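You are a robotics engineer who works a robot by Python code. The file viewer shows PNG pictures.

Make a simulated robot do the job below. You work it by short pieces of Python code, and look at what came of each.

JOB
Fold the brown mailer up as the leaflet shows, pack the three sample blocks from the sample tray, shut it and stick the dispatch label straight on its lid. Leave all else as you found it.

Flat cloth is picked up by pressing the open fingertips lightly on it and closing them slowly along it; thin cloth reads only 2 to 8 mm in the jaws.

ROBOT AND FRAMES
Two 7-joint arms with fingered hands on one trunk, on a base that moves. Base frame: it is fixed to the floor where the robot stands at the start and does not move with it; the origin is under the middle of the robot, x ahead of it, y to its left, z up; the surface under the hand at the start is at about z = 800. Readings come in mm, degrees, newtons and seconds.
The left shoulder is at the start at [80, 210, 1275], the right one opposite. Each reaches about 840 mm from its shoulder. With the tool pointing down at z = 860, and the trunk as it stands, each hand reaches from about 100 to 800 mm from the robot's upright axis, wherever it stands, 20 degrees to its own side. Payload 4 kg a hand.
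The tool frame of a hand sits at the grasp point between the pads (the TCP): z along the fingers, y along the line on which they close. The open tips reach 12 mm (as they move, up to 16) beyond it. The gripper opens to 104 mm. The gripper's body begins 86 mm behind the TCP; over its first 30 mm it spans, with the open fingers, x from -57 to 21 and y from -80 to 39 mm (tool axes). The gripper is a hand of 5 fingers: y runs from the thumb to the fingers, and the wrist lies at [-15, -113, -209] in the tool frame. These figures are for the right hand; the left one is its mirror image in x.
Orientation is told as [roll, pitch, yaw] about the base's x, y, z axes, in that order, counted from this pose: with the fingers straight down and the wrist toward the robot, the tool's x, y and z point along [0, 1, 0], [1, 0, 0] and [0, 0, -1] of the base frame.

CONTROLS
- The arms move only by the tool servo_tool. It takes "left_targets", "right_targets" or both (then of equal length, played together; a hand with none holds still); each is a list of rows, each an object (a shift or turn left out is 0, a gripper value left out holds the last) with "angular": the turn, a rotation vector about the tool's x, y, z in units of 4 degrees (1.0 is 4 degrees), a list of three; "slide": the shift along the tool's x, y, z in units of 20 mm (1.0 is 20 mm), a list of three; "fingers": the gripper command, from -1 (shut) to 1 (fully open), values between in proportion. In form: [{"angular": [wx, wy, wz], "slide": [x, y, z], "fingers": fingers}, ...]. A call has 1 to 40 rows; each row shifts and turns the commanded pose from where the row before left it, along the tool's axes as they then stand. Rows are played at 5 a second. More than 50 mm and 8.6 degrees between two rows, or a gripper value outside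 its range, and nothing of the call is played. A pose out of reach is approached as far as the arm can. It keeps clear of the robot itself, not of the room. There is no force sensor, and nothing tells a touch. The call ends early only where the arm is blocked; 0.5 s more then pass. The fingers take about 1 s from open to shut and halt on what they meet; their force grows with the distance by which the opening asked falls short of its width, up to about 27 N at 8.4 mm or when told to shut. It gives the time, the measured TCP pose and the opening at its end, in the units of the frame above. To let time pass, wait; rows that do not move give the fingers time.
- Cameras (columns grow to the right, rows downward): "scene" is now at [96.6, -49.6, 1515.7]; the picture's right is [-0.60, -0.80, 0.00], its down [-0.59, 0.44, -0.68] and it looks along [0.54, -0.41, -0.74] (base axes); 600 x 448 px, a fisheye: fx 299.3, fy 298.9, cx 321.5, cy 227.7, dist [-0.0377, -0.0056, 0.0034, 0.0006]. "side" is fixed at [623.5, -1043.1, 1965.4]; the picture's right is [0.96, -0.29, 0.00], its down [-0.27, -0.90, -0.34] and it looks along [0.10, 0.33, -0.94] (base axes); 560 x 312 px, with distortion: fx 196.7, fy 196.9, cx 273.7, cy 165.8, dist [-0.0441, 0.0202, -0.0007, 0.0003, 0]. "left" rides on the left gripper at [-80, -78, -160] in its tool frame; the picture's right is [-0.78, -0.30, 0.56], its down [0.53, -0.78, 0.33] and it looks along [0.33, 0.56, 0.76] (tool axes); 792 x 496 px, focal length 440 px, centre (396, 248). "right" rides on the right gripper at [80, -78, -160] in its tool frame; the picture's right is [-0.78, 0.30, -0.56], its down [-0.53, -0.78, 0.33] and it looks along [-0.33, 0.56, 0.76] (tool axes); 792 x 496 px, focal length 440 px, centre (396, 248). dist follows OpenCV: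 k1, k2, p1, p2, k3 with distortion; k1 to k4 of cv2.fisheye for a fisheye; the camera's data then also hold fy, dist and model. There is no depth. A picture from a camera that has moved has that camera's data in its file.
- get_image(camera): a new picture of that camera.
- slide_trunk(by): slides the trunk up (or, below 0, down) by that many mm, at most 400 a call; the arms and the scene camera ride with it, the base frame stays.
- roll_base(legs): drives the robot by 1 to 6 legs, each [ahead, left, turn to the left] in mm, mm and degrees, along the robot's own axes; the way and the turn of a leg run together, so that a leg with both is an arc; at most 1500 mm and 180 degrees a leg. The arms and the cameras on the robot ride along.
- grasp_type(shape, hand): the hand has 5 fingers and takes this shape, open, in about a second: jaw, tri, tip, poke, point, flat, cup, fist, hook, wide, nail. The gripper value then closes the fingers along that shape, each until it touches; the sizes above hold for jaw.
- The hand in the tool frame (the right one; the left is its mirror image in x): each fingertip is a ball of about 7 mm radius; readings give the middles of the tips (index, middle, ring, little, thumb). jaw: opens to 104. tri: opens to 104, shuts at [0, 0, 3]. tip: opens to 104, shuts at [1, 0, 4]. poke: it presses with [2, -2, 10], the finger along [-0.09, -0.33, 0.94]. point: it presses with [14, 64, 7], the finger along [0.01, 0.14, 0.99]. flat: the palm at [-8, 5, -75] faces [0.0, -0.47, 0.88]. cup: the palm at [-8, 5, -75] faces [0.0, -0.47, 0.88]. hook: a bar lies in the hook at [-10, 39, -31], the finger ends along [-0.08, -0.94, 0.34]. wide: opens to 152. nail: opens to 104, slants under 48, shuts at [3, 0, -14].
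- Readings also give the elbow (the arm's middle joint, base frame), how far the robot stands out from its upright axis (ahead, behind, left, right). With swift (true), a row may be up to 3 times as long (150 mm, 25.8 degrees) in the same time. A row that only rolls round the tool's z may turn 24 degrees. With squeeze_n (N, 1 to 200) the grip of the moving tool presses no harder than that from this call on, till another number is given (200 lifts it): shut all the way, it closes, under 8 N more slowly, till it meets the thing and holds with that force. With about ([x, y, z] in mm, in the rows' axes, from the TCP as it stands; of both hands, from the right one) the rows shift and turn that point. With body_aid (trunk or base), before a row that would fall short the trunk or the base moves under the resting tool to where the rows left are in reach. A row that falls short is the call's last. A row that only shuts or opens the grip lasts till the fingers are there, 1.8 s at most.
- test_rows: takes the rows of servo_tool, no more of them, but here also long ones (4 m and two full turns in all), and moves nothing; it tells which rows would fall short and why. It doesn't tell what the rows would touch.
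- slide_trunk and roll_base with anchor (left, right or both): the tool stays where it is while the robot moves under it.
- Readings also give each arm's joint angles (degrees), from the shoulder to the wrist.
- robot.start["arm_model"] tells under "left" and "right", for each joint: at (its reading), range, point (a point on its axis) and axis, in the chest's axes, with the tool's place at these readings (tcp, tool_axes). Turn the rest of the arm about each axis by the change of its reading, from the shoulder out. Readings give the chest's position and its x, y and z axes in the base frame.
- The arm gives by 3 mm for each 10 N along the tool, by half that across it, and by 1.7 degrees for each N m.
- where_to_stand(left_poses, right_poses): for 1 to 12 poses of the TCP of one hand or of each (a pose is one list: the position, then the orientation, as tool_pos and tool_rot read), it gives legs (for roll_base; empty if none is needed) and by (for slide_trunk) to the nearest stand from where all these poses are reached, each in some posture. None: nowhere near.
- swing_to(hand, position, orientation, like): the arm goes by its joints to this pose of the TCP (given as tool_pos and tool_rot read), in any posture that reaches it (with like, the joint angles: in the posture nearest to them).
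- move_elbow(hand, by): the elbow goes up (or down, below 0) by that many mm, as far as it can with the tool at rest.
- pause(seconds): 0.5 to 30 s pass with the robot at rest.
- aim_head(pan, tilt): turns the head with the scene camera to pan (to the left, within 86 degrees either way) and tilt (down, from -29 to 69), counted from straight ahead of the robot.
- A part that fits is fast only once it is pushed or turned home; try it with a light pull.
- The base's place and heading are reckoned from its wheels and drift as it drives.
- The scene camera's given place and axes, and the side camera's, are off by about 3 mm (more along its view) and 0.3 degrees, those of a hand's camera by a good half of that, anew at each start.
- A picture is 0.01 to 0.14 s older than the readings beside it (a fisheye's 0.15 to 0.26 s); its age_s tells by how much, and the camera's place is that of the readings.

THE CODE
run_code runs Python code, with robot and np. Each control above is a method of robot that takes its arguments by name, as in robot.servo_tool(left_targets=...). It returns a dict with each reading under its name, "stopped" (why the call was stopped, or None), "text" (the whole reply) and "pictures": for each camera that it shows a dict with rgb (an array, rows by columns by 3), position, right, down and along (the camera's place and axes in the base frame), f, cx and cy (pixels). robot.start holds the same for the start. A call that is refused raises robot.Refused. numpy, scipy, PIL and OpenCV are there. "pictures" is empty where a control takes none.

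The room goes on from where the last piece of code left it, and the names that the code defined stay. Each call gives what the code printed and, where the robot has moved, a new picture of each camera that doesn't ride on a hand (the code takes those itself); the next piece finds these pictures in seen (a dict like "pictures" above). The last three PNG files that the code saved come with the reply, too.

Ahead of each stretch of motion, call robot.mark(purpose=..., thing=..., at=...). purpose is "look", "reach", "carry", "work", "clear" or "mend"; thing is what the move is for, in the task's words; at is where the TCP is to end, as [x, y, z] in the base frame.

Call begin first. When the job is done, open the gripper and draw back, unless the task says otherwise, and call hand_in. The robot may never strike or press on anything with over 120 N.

Request:
begin()

```text
The code runs in /workdir/runs/start0.
time: 0.0
left_tool_pos: [557.9, -13.9, 1051.8]
left_tool_rot: [0.1, 0.1, -0.1]
left_grip_width: 103.8
left_shape: jaw
left_fingertips: [[-6.0, 58.2, 2.7], [11.0, 59.1, 3.7], [27.9, 59.7, -0.1], [42.7, 56.7, -19.3], [-0.3, -59.8, 1.8]]
left_joint angles: [-26.1, 46.2, -5.5, 84.3, -14.3, -97.5, 25.1]
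left_elbow: [262.0, 121.4, 1053.2]
right_tool_pos: [324.4, -389.5, 1014.8]
right_tool_rot: [-0.1, 0.0, 0.0]
right_grip_width: 103.4
right_shape: jaw
right_fingertips: [[5.9, 58.4, 3.2], [-11.9, 58.7, 4.0], [-28.1, 58.3, 0.1], [-43.4, 56.1, -18.8], [-0.3, -59.6, 1.6]]
right_joint angles: [49.9, 15.3, 7.1, 125.8, 31.8, -115.1, -36.7]
right_elbow: [122.3, -253.7, 981.4]
trunk travel left (down, up): [-650.0, 190.0]
robot x, y, heading: [1.1, 1.3, -0.1]
stands out: [635.0, 270.0, 295.0, 454.0]
chest position: [2.0, -1.9, 1275.9]
chest axes: [[1.0, 0.0, -0.0022], [0.0, 1.0, 0.001], [0.0022, -0.001, 1.0]]
head pan, tilt: [-37.2, 47.3]
at 0 s; pictures: scene, side
```

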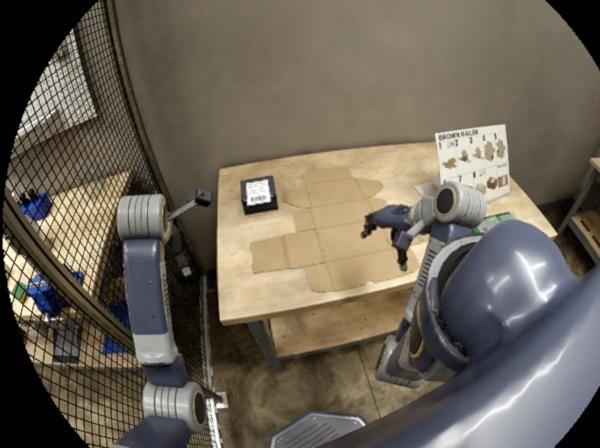

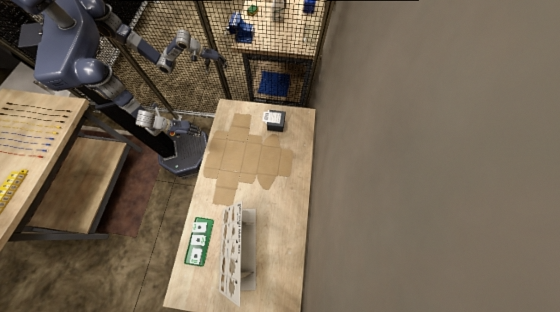

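```python
import json, cv2
from PIL import Image
s=robot.start
for k,v in s.items():
    if k not in ('pictures','text'): print(k, v)
for c,p in s['pictures'].items():
    print(c,{k:(v if k!='rgb' else v.shape) for k,v in p.items()})
def save(name,rgb,box=None,sc=2):
    im=rgb
    if box is not None: im=im[box[1]:box[3],box[0]:box[2]]
    im=cv2.resize(im,None,fx=sc,fy=sc,interpolation=cv2.INTER_CUBIC)
    Image.fromarray(im).save(name)
save('a.png',s['pictures']['scene']['rgb'],(200,100,580,330),4)
save('b.png',s['pictures']['side']['rgb'],(140,70,340,312),5)
r=robot.get_image(camera='right')
print(r.keys())
p=r['pictures']['right']
print({k:(v if k!='rgb' else v.shape) for k,v in p.items()})
save('c.png',p['rgb'],None,1.5)
```

```text
stopped None
time 0.0
left_tool_pos [557.9, -13.9, 1051.8]
left_tool_rot [0.1, 0.1, -0.1]
left_grip_width 103.8
left_shape jaw
left_fingertips [[-6.0, 58.2, 2.7], [11.0, 59.1, 3.7], [27.9, 59.7, -0.1], [42.7, 56.7, -19.3], [-0.3, -59.8, 1.8]]
left_joint angles [-26.1, 46.2, -5.5, 84.3, -14.3, -97.5, 25.1]
left_elbow [262.0, 121.4, 1053.2]
right_tool_pos [324.4, -389.5, 1014.8]
right_tool_rot [-0.1, 0.0, 0.0]
right_grip_width 103.4
right_shape jaw
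right_fingertips [[5.9, 58.4, 3.2], [-11.9, 58.7, 4.0], [-28.1, 58.3, 0.1], [-43.4, 56.1, -18.8], [-0.3, -59.6, 1.6]]
right_joint angles [49.9, 15.3, 7.1, 125.8, 31.8, -115.1, -36.7]
right_elbow [122.3, -253.7, 981.4]
trunk travel left (down, up) [-650.0, 190.0]
robot x, y, heading [1.1, 1.3, -0.1]
stands out [635.0, 270.0, 295.0, 454.0]
chest position [2.0, -1.9, 1275.9]
chest axes [[1.0, 0.0, -0.0022], [0.0, 1.0, 0.001], [0.0022, -0.001, 1.0]]
head pan, tilt [-37.2, 47.3]
arm_model {'left': {'at': [-26.13, 46.19, -5.54, 84.28, -14.31, -97.53, 25.06], 'range': [[-107.0, 107.0], [-66.0, 124.0], [-147.0, 147.0], [2.0, 147.0], [-164.0, 164.0], [-115.0, 115.0], [-172.0, 172.0]], 'point': [[77.1, 211.4, 70.0], [77.2, 211.3, 0.0], [135.7, 182.7, -62.1], [260.6, 123.5, -221.5], [309.9, 88.9, -144.2], [439.7, 3.4, -12.0], [482.0, 3.3, -67.8]], 'axis': [[-0.0022, 0.001, 1.0], [-0.4404, -0.8978, 0.0], [-0.6494, 0.3186, 0.6905], [-0.4982, -0.8642, -0.0698], [-0.6364, 0.4192, -0.6476], [-0.3372, -0.9062, -0.2552], [-0.6045, 0.0005, 0.7966]], 'slides': [False, False, False, False, False, False, False], 'tcp': [553.9, -11.8, -220.9], 'tool_axes': [[-0.0003, 1.0, -0.0009], [1.0, 0.0003, 0.0034], [0.0034, -0.0009, -1.0]]}, 'right': {'at': [49.9, 15.26, 7.12, 125.78, 31.83, -115.07, -36.69], 'range': [[-107.0, 107.0], [-66.0, 124.0], [-147.0, 147.0], [2.0, 147.0], [-164.0, 164.0], [-115.0, 115.0], [-172.0, 172.0]], 'point': [[77.1, -208.6, 70.5], [77.2, -208.7, 0.5], [92.7, -226.9, -86.3], [118.3, -253.1, -294.0], [140.4, -292.2, -206.9], [206.2, -402.4, -48.3], [248.5, -402.5, -104.1]], 'axis': [[0.0022, -0.001, -1.0], [-0.7649, -0.6441, -0.001], [0.1716, -0.2023, -0.9642], [-0.836, -0.5477, -0.0338], [0.3225, -0.5403, 0.7772], [-0.4761, -0.8023, -0.3601], [0.6043, -0.001, -0.7967]], 'slides':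 [False, False, False, False, False, False, False], 'tcp': [320.3, -387.7, -257.2], 'tool_axes': [[0.0, 1.0, -0.0012], [1.0, 0.0, 0.0032], [0.0032, -0.0012, -1.0]]}}
scene {'position': array([  96.6,  -49.6, 1515.7]), 'right': array([-6.04e-01, -7.97e-01,  5.00e-04]), 'down': array([-0.5869,  0.4444, -0.6768]), 'along': array([ 0.5392, -0.4091, -0.7361]), 'f': 299.3, 'cx': 321.5, 'cy': 227.7, 'fy': 298.9, 'dist': array([-0.0377, -0.0056,  0.0034,  0.0006]), 'model': 'fisheye', 'age_s': 0.208, 'rgb': (448, 600, 3)}
right {'position': array([ 247.4, -309.6, 1176. ]), 'right': array([ 0.2979, -0.7768,  0.5548]), 'down': array([-0.7766, -0.5352, -0.3323]), 'along': array([ 0.5551, -0.3319, -0.7628]), 'f': 440.4, 'cx': 396.0, 'cy': 248.0, 'age_s': 0.03, 'rgb': (496, 792, 3)}
left {'position': array([ 480.5,  -94.7, 1210.9]), 'right': array([-0.2963, -0.7759, -0.5571]), 'down': array([-0.777 ,  0.5349, -0.3318]), 'along': array([ 0.5554,  0.3345, -0.7614]), 'f': 440.4, 'cx': 396.0, 'cy': 248.0, 'age_s': 0.048, 'rgb': (496, 792, 3)}
side {'position': array([  623.5, -1043.1,  1965.4]), 'right': array([ 0.9585, -0.2851,  0.    ]), 'down': array([-0.2676, -0.8997, -0.3448]), 'along': array([ 0.0983,  0.3305, -0.9387]), 'f': 196.7, 'cx': 273.7, 'cy': 165.8, 'fy': 196.9, 'dist': array([-0.0441,  0.0202, -0.0007,  0.0003,  0.    ]), 'model': 'radial', 'age_s': 0.03, 'rgb': (312, 560, 3)}
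dict_keys(['stopped', 'text', 'taken', 'pictures'])
{'position': array([ 247.4, -309.6, 1176. ]), 'right': array([ 0.2979, -0.7768,  0.5548]), 'down': array([-0.7766, -0.5352, -0.3323]), 'along': array([ 0.5551, -0.3319, -0.7628]), 'f': 440.4, 'cx': 396.0, 'cy': 248.0, 'age_s': 0.03, 'rgb': (496, 792, 3)}
at 0 s; pictures: a.png, b.png, c.png
```

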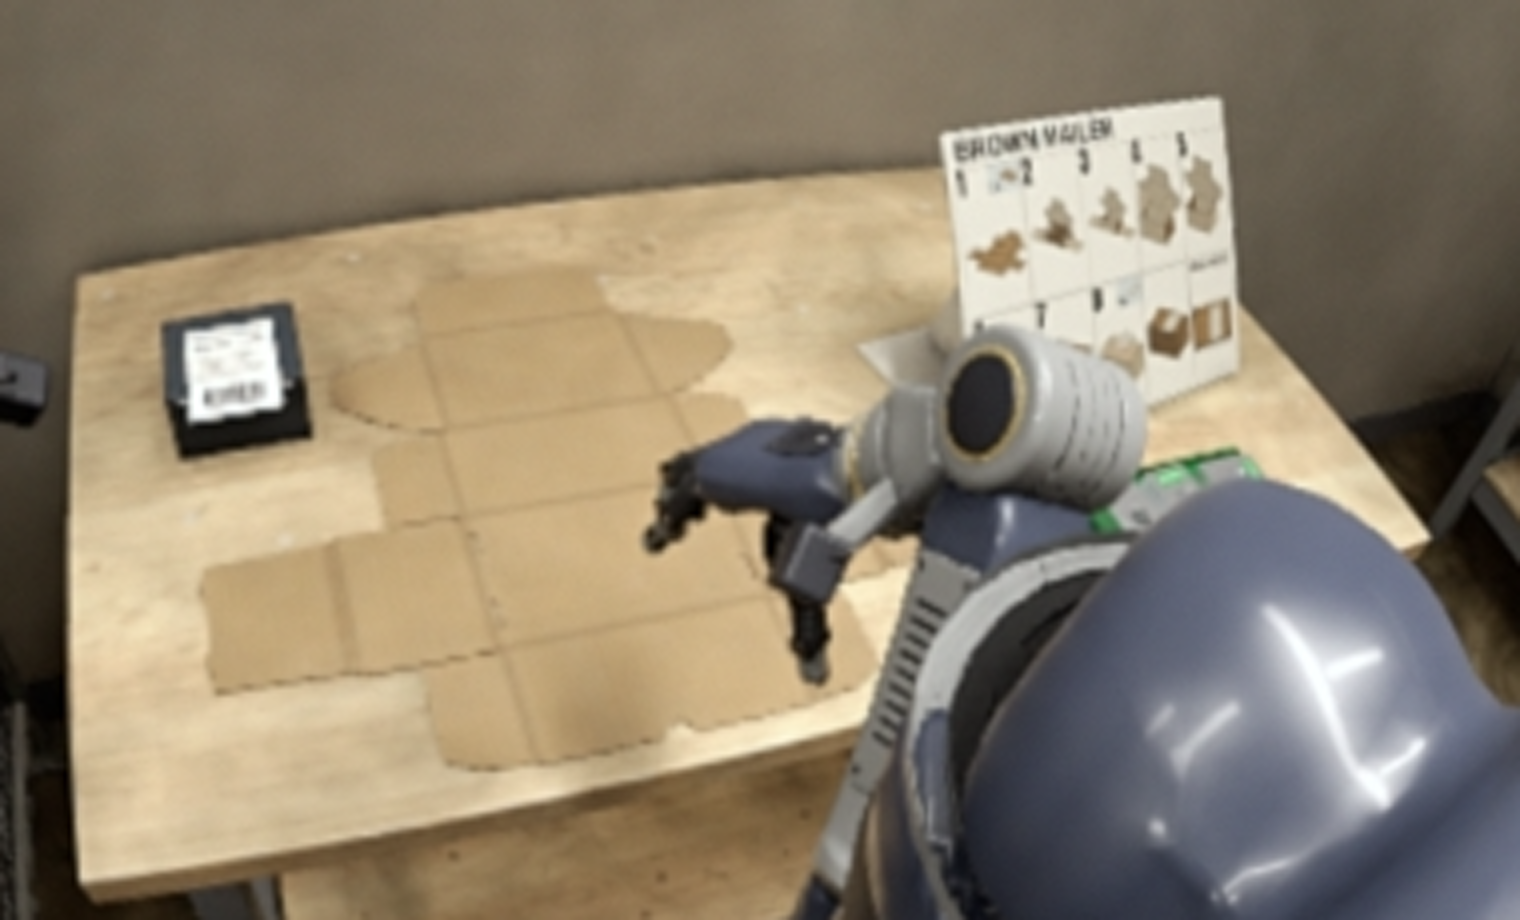

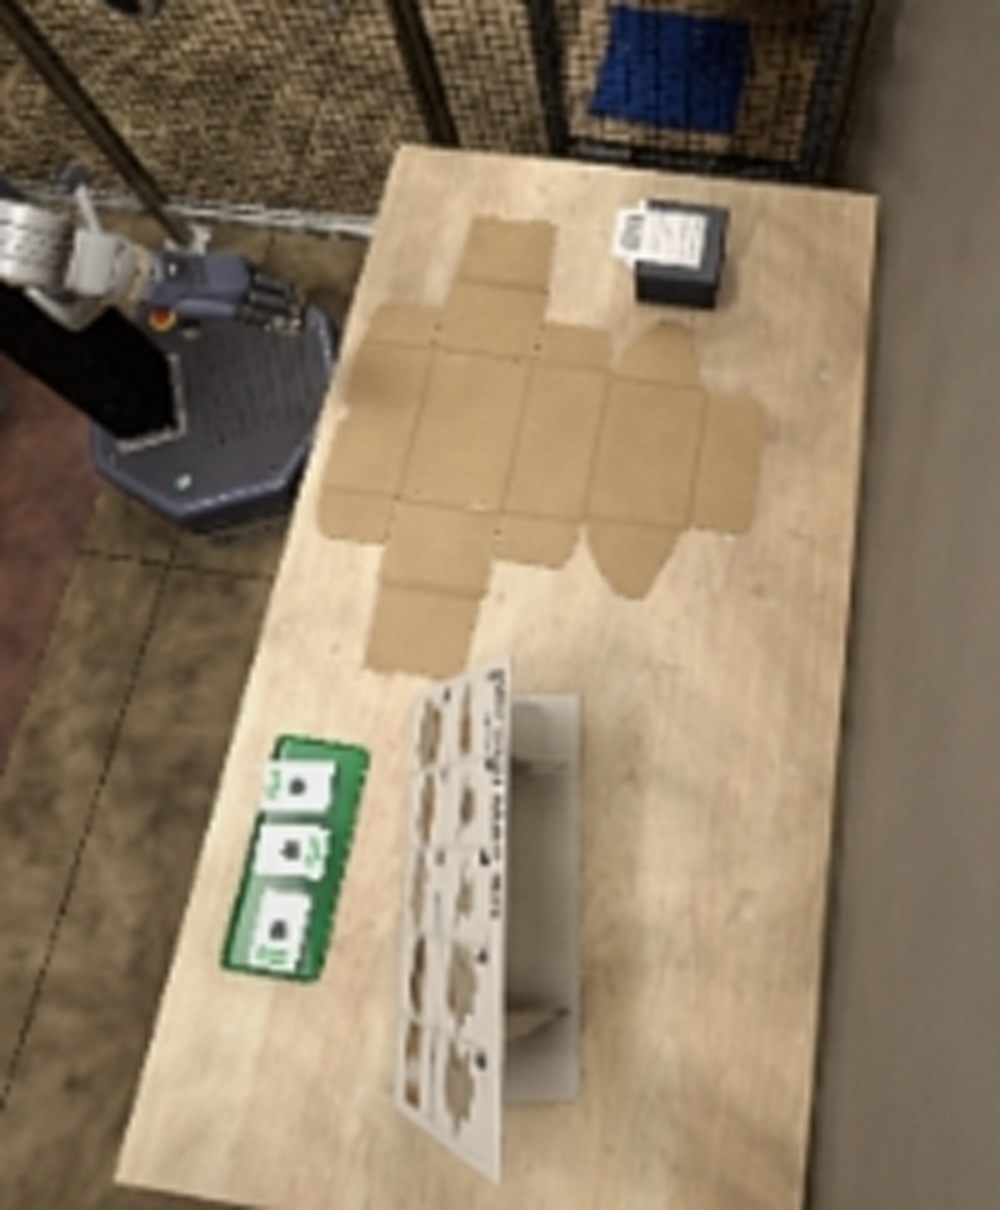

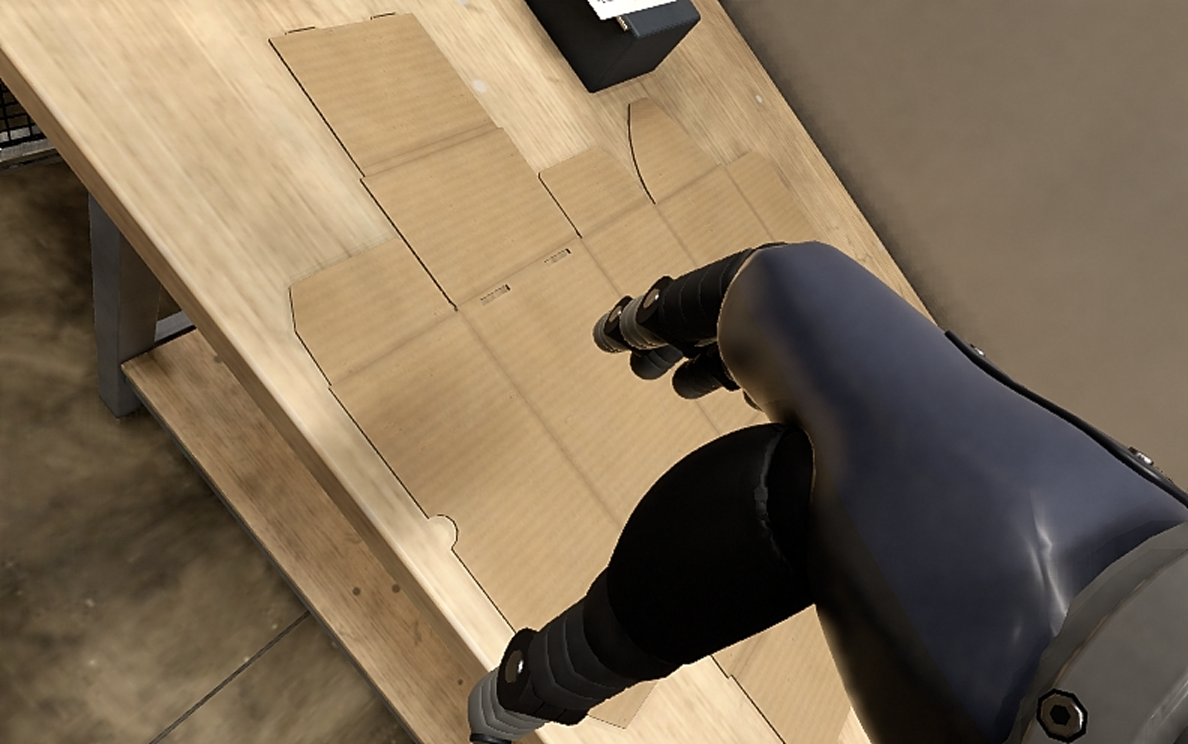

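```python
from scipy.spatial.transform import Rotation as Rot
from scipy.optimize import least_squares
def proj(p,P):
    P=np.asarray(P,float); sh=P.shape[:-1]; d=P.reshape(-1,3)-np.array(p['position'])
    x=d@np.array(p['right']); y=d@np.array(p['down']); z=d@np.array(p['along'])
    fx=p['f']; fy=p.get('fy',fx); m=p.get('model')
    if m=='fisheye':
        r=np.hypot(x,y); th=np.arctan2(r,z); k=p['dist']
        td=th*(1+k[0]*th**2+k[1]*th**4+k[2]*th**6+k[3]*th**8)
        u=td*x/np.maximum(r,1e-9); v=td*y/np.maximum(r,1e-9)
    else:
        zz=np.where(z>1e-3,z,1e-3); u=x/zz; v=y/zz
        if m=='radial':
            k=p['dist']; r2=u*u+v*v; g=1+k[0]*r2+k[1]*r2**2+k[4]*r2**3
            u,v=u*g+2*k[2]*u*v+k[3]*(r2+2*u*u), v*g+k[2]*(r2+2*v*v)+2*k[3]*u*v
    return np.stack([fx*u+p['cx'],fy*v+p['cy']],-1).reshape(sh+(2,))
def ray(p,uv):
    fx=p['f']; fy=p.get('fy',fx); m=p.get('model')
    K=np.array([[fx,0,p['cx']],[0,fy,p['cy']],[0,0,1.]]); pt=np.array(uv,float).reshape(1,1,2)
    if m=='fisheye':
        a=(uv[0]-p['cx'])/fx; b=(uv[1]-p['cy'])/fy; td=np.hypot(a,b); k=p['dist']; th=td
        for _ in range(20): th=td/(1+k[0]*th**2+k[1]*th**4+k[2]*th**6+k[3]*th**8)
        v=np.array([np.sin(th)*a/max(td,1e-9),np.sin(th)*b/max(td,1e-9),np.cos(th)])
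    elif m=='radial':
        n=cv2.undistortPoints(pt,K,np.array(p['dist'])).ravel(); v=np.array([n[0],n[1],1])
    else: v=np.array([(uv[0]-p['cx'])/fx,(uv[1]-p['cy'])/fy,1])
    d=v[0]*np.array(p['right'])+v[1]*np.array(p['down'])+v[2]*np.array(p['along'])
    return np.array(p['position'],float),d/np.linalg.norm(d)
def onz(p,uv,z):
    o,d=ray(p,uv); return o+d*(z-o[2])/d[2]
def tri(obs):
    A=np.zeros((3,3)); b=np.zeros(3); rs=[ray(p,uv) for p,uv in obs]
    for o,d in rs:
        M=np.eye(3)-np.outer(d,d); A+=M; b+=M@o
    X=np.linalg.solve(A,b)
    return X,[round(float(np.linalg.norm(np.cross(X-o,d))),1) for o,d in rs]
def ortho(p,z,xr,yr,sc=1.5,grid=50):
    # up = +x, left = +y
    W=int((yr[1]-yr[0])*sc); H=int((xr[1]-xr[0])*sc)
    yy=yr[1]-(np.arange(W)+.5)/sc; xx=xr[1]-(np.arange(H)+.5)/sc
    Y,X=np.meshgrid(yy,xx); uv=proj(p,np.stack([X,Y,np.full_like(X,z)],-1)).astype(np.float32)
    im=cv2.remap(p['rgb'],uv[...,0],uv[...,1],cv2.INTER_CUBIC)
    if grid:
        for x in range(int(np.ceil(xr[0]/grid))*grid,int(xr[1]),grid):
            r=int((xr[1]-x)*sc); cv2.line(im,(0,r),(12,r),(255,0,0),1); cv2.putText(im,str(x),(14,r+4),0,.4,(255,0,0),1)
            for y in range(int(np.ceil(yr[0]/grid))*grid,int(yr[1]),grid):
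                cv2.circle(im,(int((yr[1]-y)*sc),r),1,(255,0,0),-1)
        for y in range(int(np.ceil(yr[0]/grid))*grid,int(yr[1]),grid):
            c=int((yr[1]-y)*sc); cv2.line(im,(c,0),(c,12),(255,0,0),1); cv2.putText(im,str(y),(c-15,24),0,.4,(255,0,0),1)
    return im
P0=s['pictures']
for n,c in zip('abc',['scene','side','right']):
    Image.fromarray(ortho(P0[c],800,(200,1000),(-1300,0),1.1)).save(n+'.png')
print(tri([(P0['scene'],(200+78/4,100+277/4)),(P0['side'],(140+877/5,70+197/5))]))
print(tri([(P0['scene'],(200+82/4,100+883/4)),(P0['side'],(140+400/5,70+147/5))]))
print(tri([(P0['scene'],(200+1430/4,100+540/4)),(P0['side'],(140+117/5,70+1180/5))]))
```

```text
(array([1152.42069894, -306.56644498,  798.75284987]), [2.0, 2.0])
(array([517.17141581, -24.31713313, 793.69957911]), [0.1, 0.1])
(array([   -9.15885227, -1201.92691411,   806.05823027]), [1.2, 1.2])
at 0 s; pictures: a.png, b.png, c.png
```

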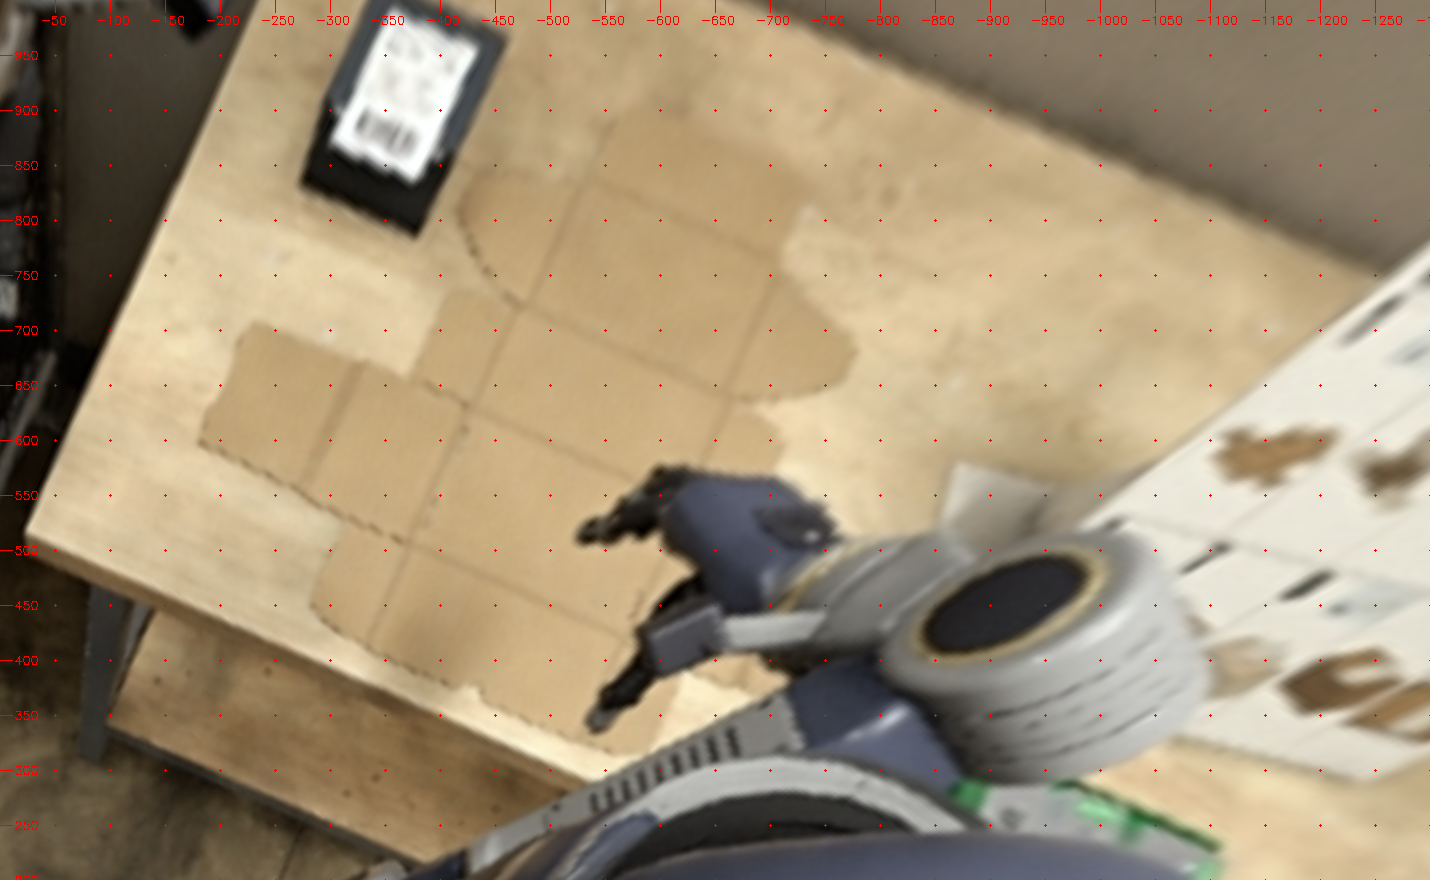

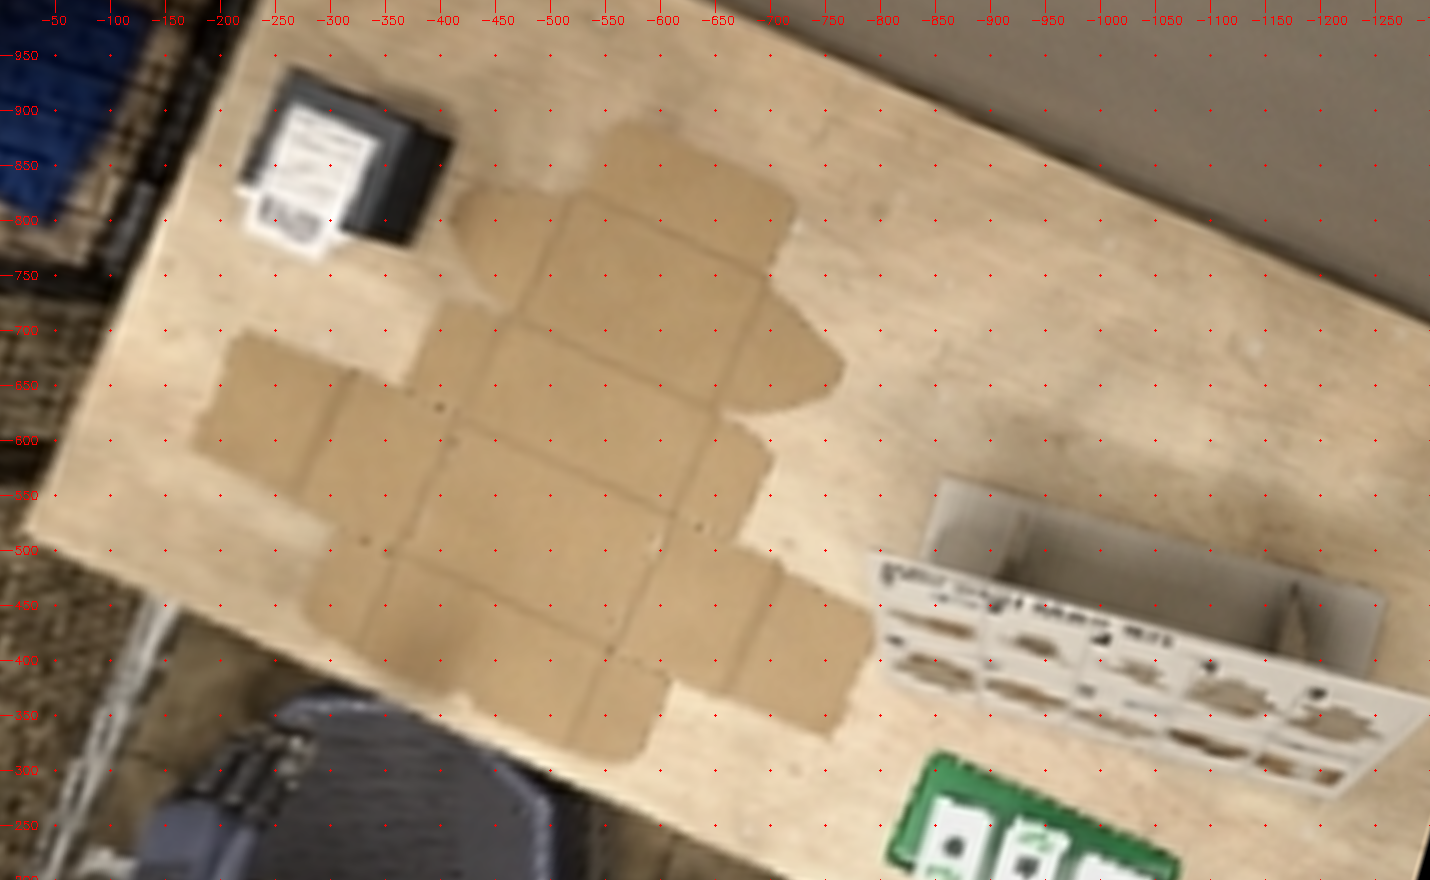

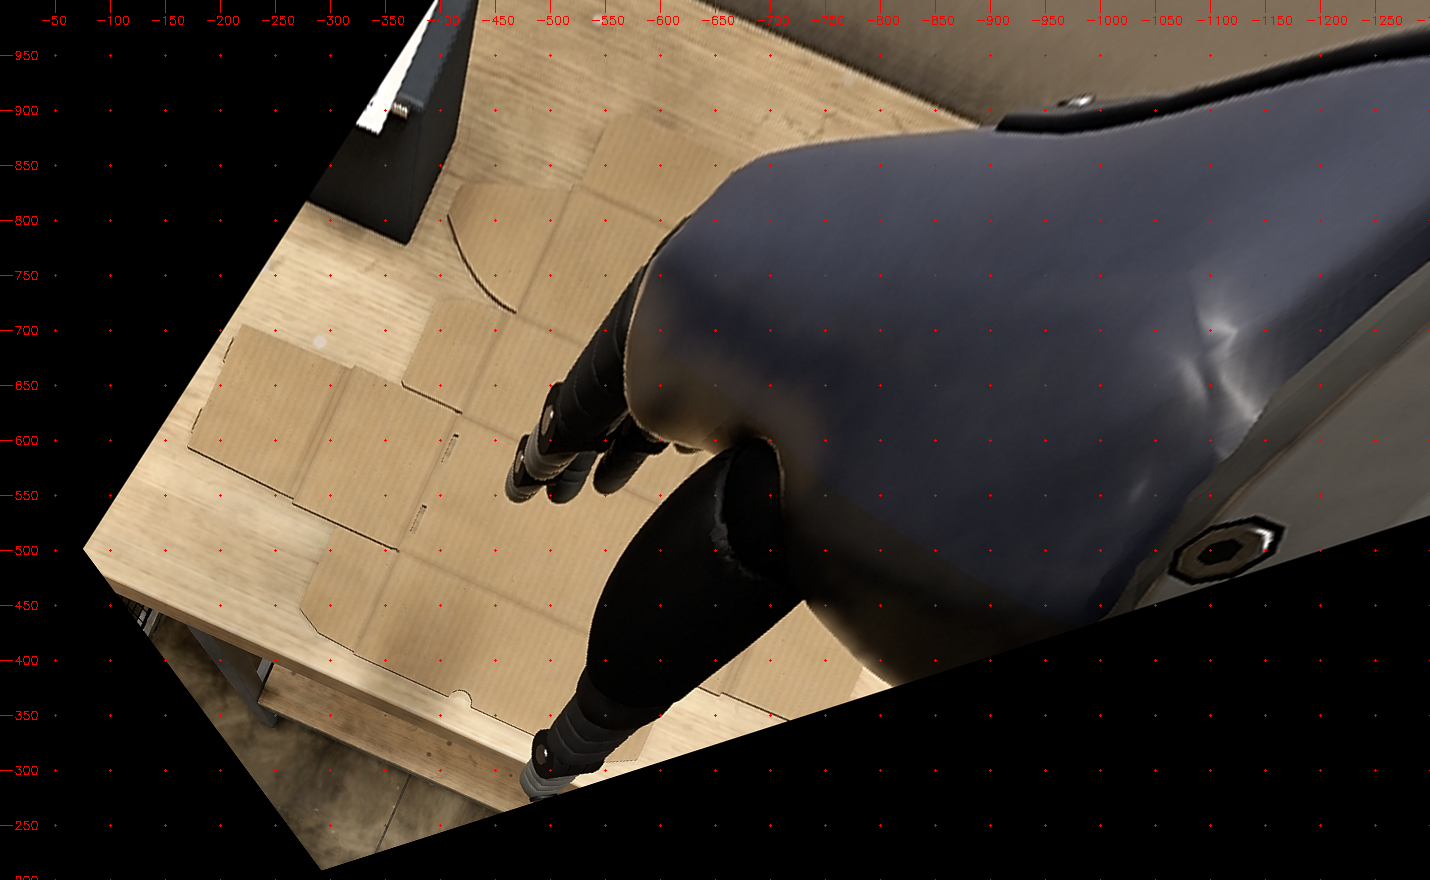

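```python
sc,sd=P0['scene'],P0['side']
for a,b in [((435.5,133.3),(241.6,201)),((505,124.3),(239.6,306)),((509.5,192.5),(219,291))]:
    print(tri([(sc,a),(sd,b)]))
save('a.png',sd['rgb'],(0,0,330,312),4)
save('b.png',sc['rgb'],(0,150,600,448),2.5)
Image.fromarray(ortho(sd,200,(-500,700),(-700,600),0.9,100)).save('c.png')
for z in (100,200,300): print(z,onz(sc,(315,412),z),onz(sc,(363,417),z),onz(sc,(272,437),z))
```

```text
(array([ 530.08189392, -849.25106566, 1071.31560717]), [2.1, 2.1])
(array([  424.85857673, -1247.21110895,  1074.63478807]), [0.4, 0.4])
(array([  281.57627015, -1212.45462789,   817.30369616]), [0.6, 0.6])
100 [ 246.66372509 -127.25469045  100.        ] [  90.23766648 -281.57538735  100.        ] [254.09185933 107.44943634 100.        ]
200 [ 236.06375864 -121.76944001  200.        ] [  90.68707903 -265.18947315  200.        ] [242.96719596  96.35602415 200.        ]
300 [ 225.46379218 -116.28418957  300.        ] [  91.13649158 -248.80355895  300.        ] [231.84253259  85.26261196 300.        ]
at 0 s; pictures: a.png, b.png, c.png
```

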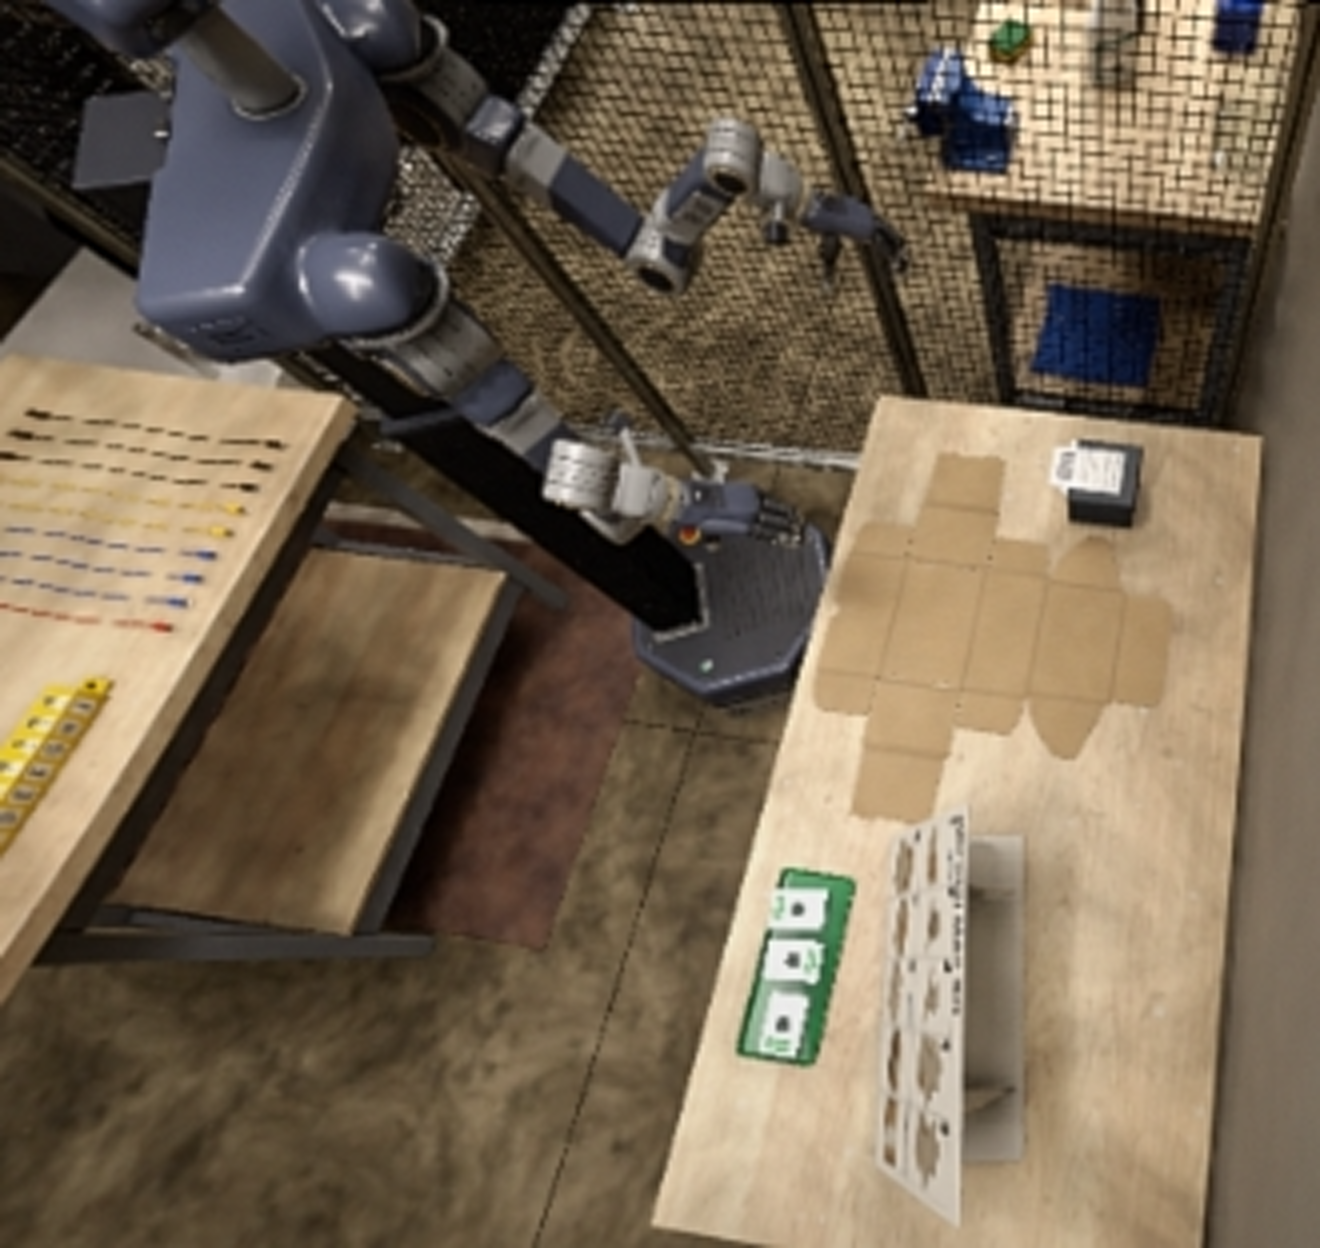

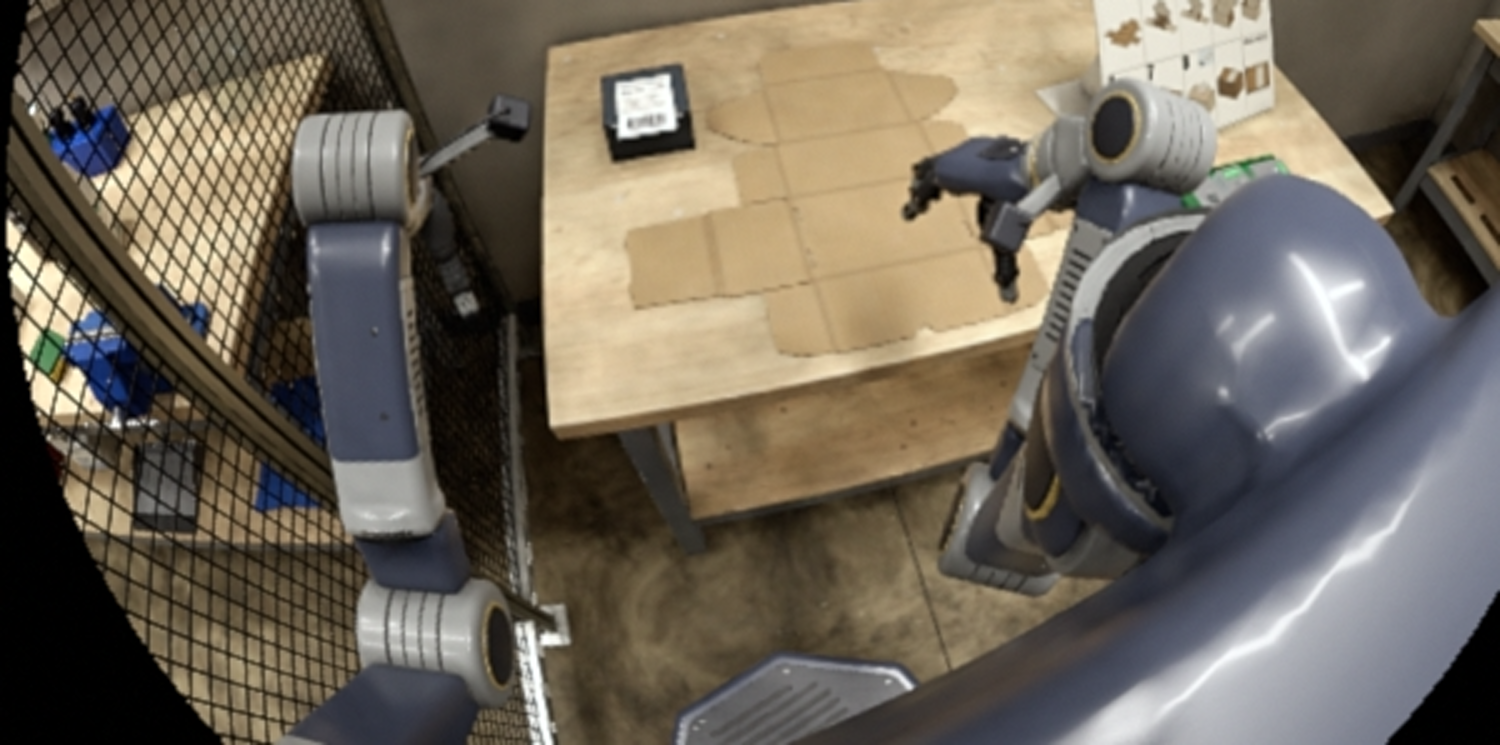

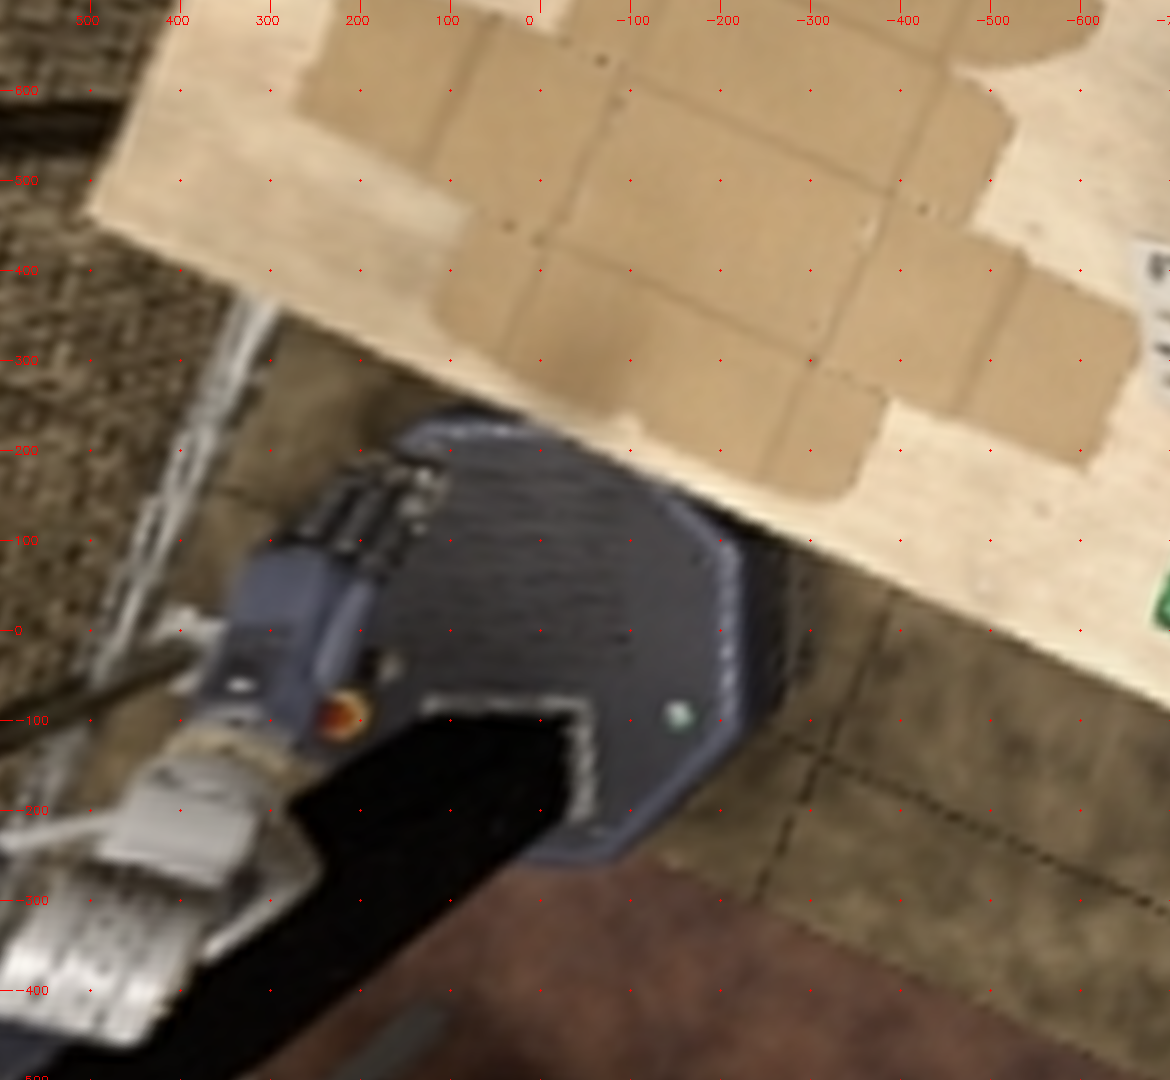

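```python
for z in (750,800,900,950): print(z,onz(sd,(88.7,101.2),z),onz(sd,(0,250),z))
print('legs',onz(sd,(565/4,600/4),0),onz(sd,(430/4,945/4),0), onz(sc,(700/2.5,150+552/2.5),0))
AM=s['arm_model']
R0=np.array([[0,1,0],[1,0,0],[0,0,-1.]]).T
def rpy2R(rpy): return Rot.from_euler('xyz',rpy,degrees=True).as_matrix()@R0
def R2rpy(R): return Rot.from_matrix(R@R0.T).as_euler('xyz',degrees=True)
def fk(h,q,full=False):
    m=AM[h]; R=np.eye(3); t=np.zeros(3); pts=[]; axs=[]
    for i in range(7):
        a=np.array(m['axis'][i]); a=a/np.linalg.norm(a); p=np.array(m['point'][i])
        pts.append(R@p+t); axs.append(R@a)
        Ri=Rot.from_rotvec(a*np.radians(q[i]-m['at'][i])).as_matrix()
        t=t+R@(p-Ri@p); R=R@Ri
    P=R@np.array(m['tcp'])+t; Rt=R@np.array(m['tool_axes']).T
    return (P,Rt,np.array(pts),np.array(axs)) if full else (P,Rt)
for h in ('left','right'):
    P,R,pts,axs=fk(h,AM[h]['at'],True)
    print(h,np.round(np.linalg.norm(np.diff(pts,axis=0),axis=1)), np.round((pts-P)@R))
import inspect
print([a for a in dir(robot) if not a.startswith('_')])
print(s['text'])
```

```text
750 [-463.39564464  296.53750406  750.        ] [-892.28776741 -661.49812652  750.        ]
800 [-418.6821493  241.4265322  800.       ] [-829.93019922 -677.19673906  800.        ]
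900 [-329.25515863  131.20458847  900.        ] [-705.21506286 -708.59396413  900.        ]
950 [-284.54166329   76.09361661  950.        ] [-642.85749467 -724.29257666  950.        ]
legs [-534.30056097  249.41815246    0.        ] [-908.18293003 -587.46747081    0.        ] [ 541.64385454 -121.52356355    0.        ]
left [ 70.  90. 211.  98. 204.  70.] [[ 223. -476. -293.]
 [ 223. -476. -223.]
 [ 194. -418. -160.]
 [ 135. -293.   -1.]
 [ 101. -244.  -78.]
 [  15. -113. -209.]
 [  15.  -71. -153.]]
right [ 70.  90. 211.  98. 204.  70.] [[ 179. -242. -329.]
 [ 179. -242. -259.]
 [ 161. -227. -172.]
 [ 135. -202.   36.]
 [  95. -180.  -51.]
 [ -15. -113. -209.]
 [ -15.  -71. -153.]]
['Refused', 'start']
time: 0.0
left_tool_pos: [557.9, -13.9, 1051.8]
left_tool_rot: [0.1, 0.1, -0.1]
left_grip_width: 103.8
left_shape: jaw
left_fingertips: [[-6.0, 58.2, 2.7], [11.0, 59.1, 3.7], [27.9, 59.7, -0.1], [42.7, 56.7, -19.3], [-0.3, -59.8, 1.8]]
left_joint angles: [-26.1, 46.2, -5.5, 84.3, -14.3, -97.5, 25.1]
left_elbow: [262.0, 121.4, 1053.2]
right_tool_pos: [324.4, -389.5, 1014.8]
right_tool_rot: [-0.1, 0.0, 0.0]
right_grip_width: 103.4
right_shape: jaw
right_fingertips: [[5.9, 58.4, 3.2], [-11.9, 58.7, 4.0], [-28.1, 58.3, 0.1], [-43.4, 56.1, -18.8], [-0.3, -59.6, 1.6]]
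right_joint angles: [49.9, 15.3, 7.1, 125.8, 31.8, -115.1, -36.7]
right_elbow: [122.3, -253.7, 981.4]
trunk travel left (down, up): [-650.0, 190.0]
robot x, y, heading: [1.1, 1.3, -0.1]
stands out: [635.0, 270.0, 295.0, 454.0]
chest position: [2.0, -1.9, 1275.9]
chest axes: [[1.0, 0.0, -0.0022], [0.0, 1.0, 0.001], [0.0022, -0.001, 1.0]]
head pan, tilt: [-37.2, 47.3]
at 0 s; pictures: none, as the robot has not moved
```

```python
robot.mark(purpose="reach",thing="brown mailer",at=[170,-758,1015])
r=robot.roll_base(legs=[[92.9,-258.2,-24.4]])
print(r['text'])
r=robot.aim_head(pan=-10,tilt=52)
print(r['text'])
```

```text
time: 2.6
left_tool_pos: [538.3, -509.2, 1053.0]
left_tool_rot: [0.2, 0.1, -24.1]
left_grip_width: 103.8
left_shape: jaw
left_fingertips: [[-6.0, 58.2, 2.7], [11.0, 59.1, 3.7], [27.9, 59.7, -0.1], [42.7, 56.7, -19.3], [-0.3, -59.8, 1.8]]
left_joint angles: [-26.1, 46.3, -5.5, 84.2, -14.3, -97.6, 25.0]
left_elbow: [324.3, -265.5, 1053.0]
right_tool_pos: [172.3, -758.0, 1015.5]
right_tool_rot: [0.1, 0.2, -24.1]
right_grip_width: 103.4
right_shape: jaw
right_fingertips: [[5.9, 58.4, 3.2], [-11.9, 58.7, 4.0], [-28.1, 58.3, 0.1], [-43.4, 56.1, -18.8], [-0.3, -59.6, 1.6]]
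right_joint angles: [49.9, 15.4, 7.1, 125.8, 31.8, -115.2, -36.6]
right_elbow: [40.9, -550.3, 981.8]
trunk travel left (down, up): [-650.0, 190.0]
robot x, y, heading: [32.0, -268.4, -24.1]
stands out: [635.0, 270.0, 295.0, 455.0]
chest position: [36.8, -271.1, 1275.4]
chest axes: [[0.913, -0.408, -0.0021], [0.408, 0.913, 0.0013], [0.0014, -0.002, 1.0]]
head pan, tilt: [-37.2, 47.3]
time: 3.9
left_tool_pos: [538.5, -508.9, 1052.8]
left_tool_rot: [0.2, 0.1, -24.1]
left_grip_width: 103.8
left_shape: jaw
left_fingertips: [[-6.0, 58.2, 2.7], [11.0, 59.1, 3.7], [27.9, 59.7, -0.1], [42.7, 56.7, -19.3], [-0.3, -59.8, 1.8]]
left_joint angles: [-26.1, 46.3, -5.5, 84.2, -14.3, -97.6, 25.0]
left_elbow: [324.3, -265.5, 1053.0]
right_tool_pos: [172.5, -757.7, 1015.4]
right_tool_rot: [0.1, 0.2, -24.1]
right_grip_width: 103.4
right_shape: jaw
right_fingertips: [[5.9, 58.4, 3.2], [-11.9, 58.7, 4.0], [-28.1, 58.3, 0.1], [-43.4, 56.1, -18.8], [-0.3, -59.6, 1.6]]
right_joint angles: [49.9, 15.4, 7.1, 125.7, 31.8, -115.2, -36.7]
right_elbow: [42.0, -547.8, 981.5]
trunk travel left (down, up): [-650.0, 190.0]
robot x, y, heading: [32.0, -268.3, -24.1]
stands out: [635.0, 270.0, 295.0, 455.0]
chest position: [37.0, -270.7, 1275.4]
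chest axes: [[0.913, -0.4079, -0.0021], [0.4079, 0.913, 0.001], [0.0015, -0.0018, 1.0]]
head pan, tilt: [-10.0, 52.0]
at 4 s; pictures: scene, side
```

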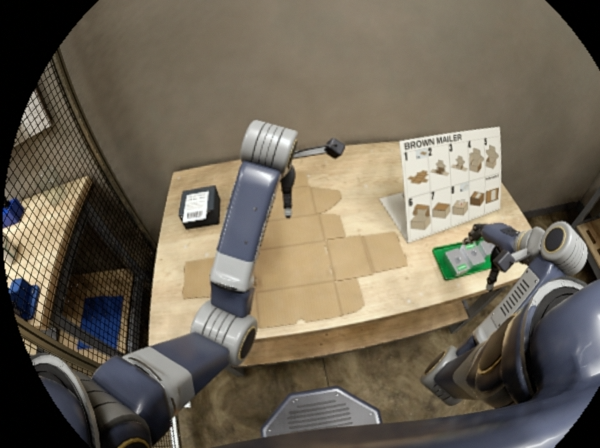

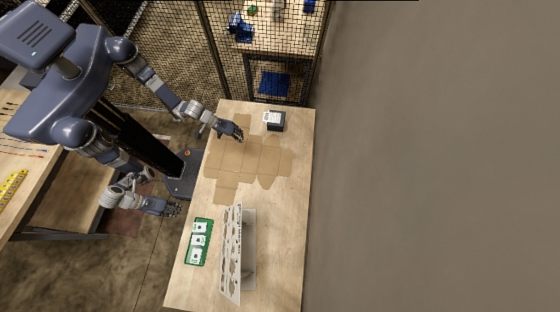

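```python
last=r
def pic(c): return robot.get_image(camera=c)['pictures'][c]
P1={c:pic(c) for c in ('left','right','scene','side')}
save('a.png',P1['right']['rgb'],None,1.8)
save('b.png',P1['left']['rgb'],None,1.8)
save('c.png',P1['scene']['rgb'],(390,115,520,290),7)
```

```text
at 4 s; pictures: a.png, b.png, c.png
```

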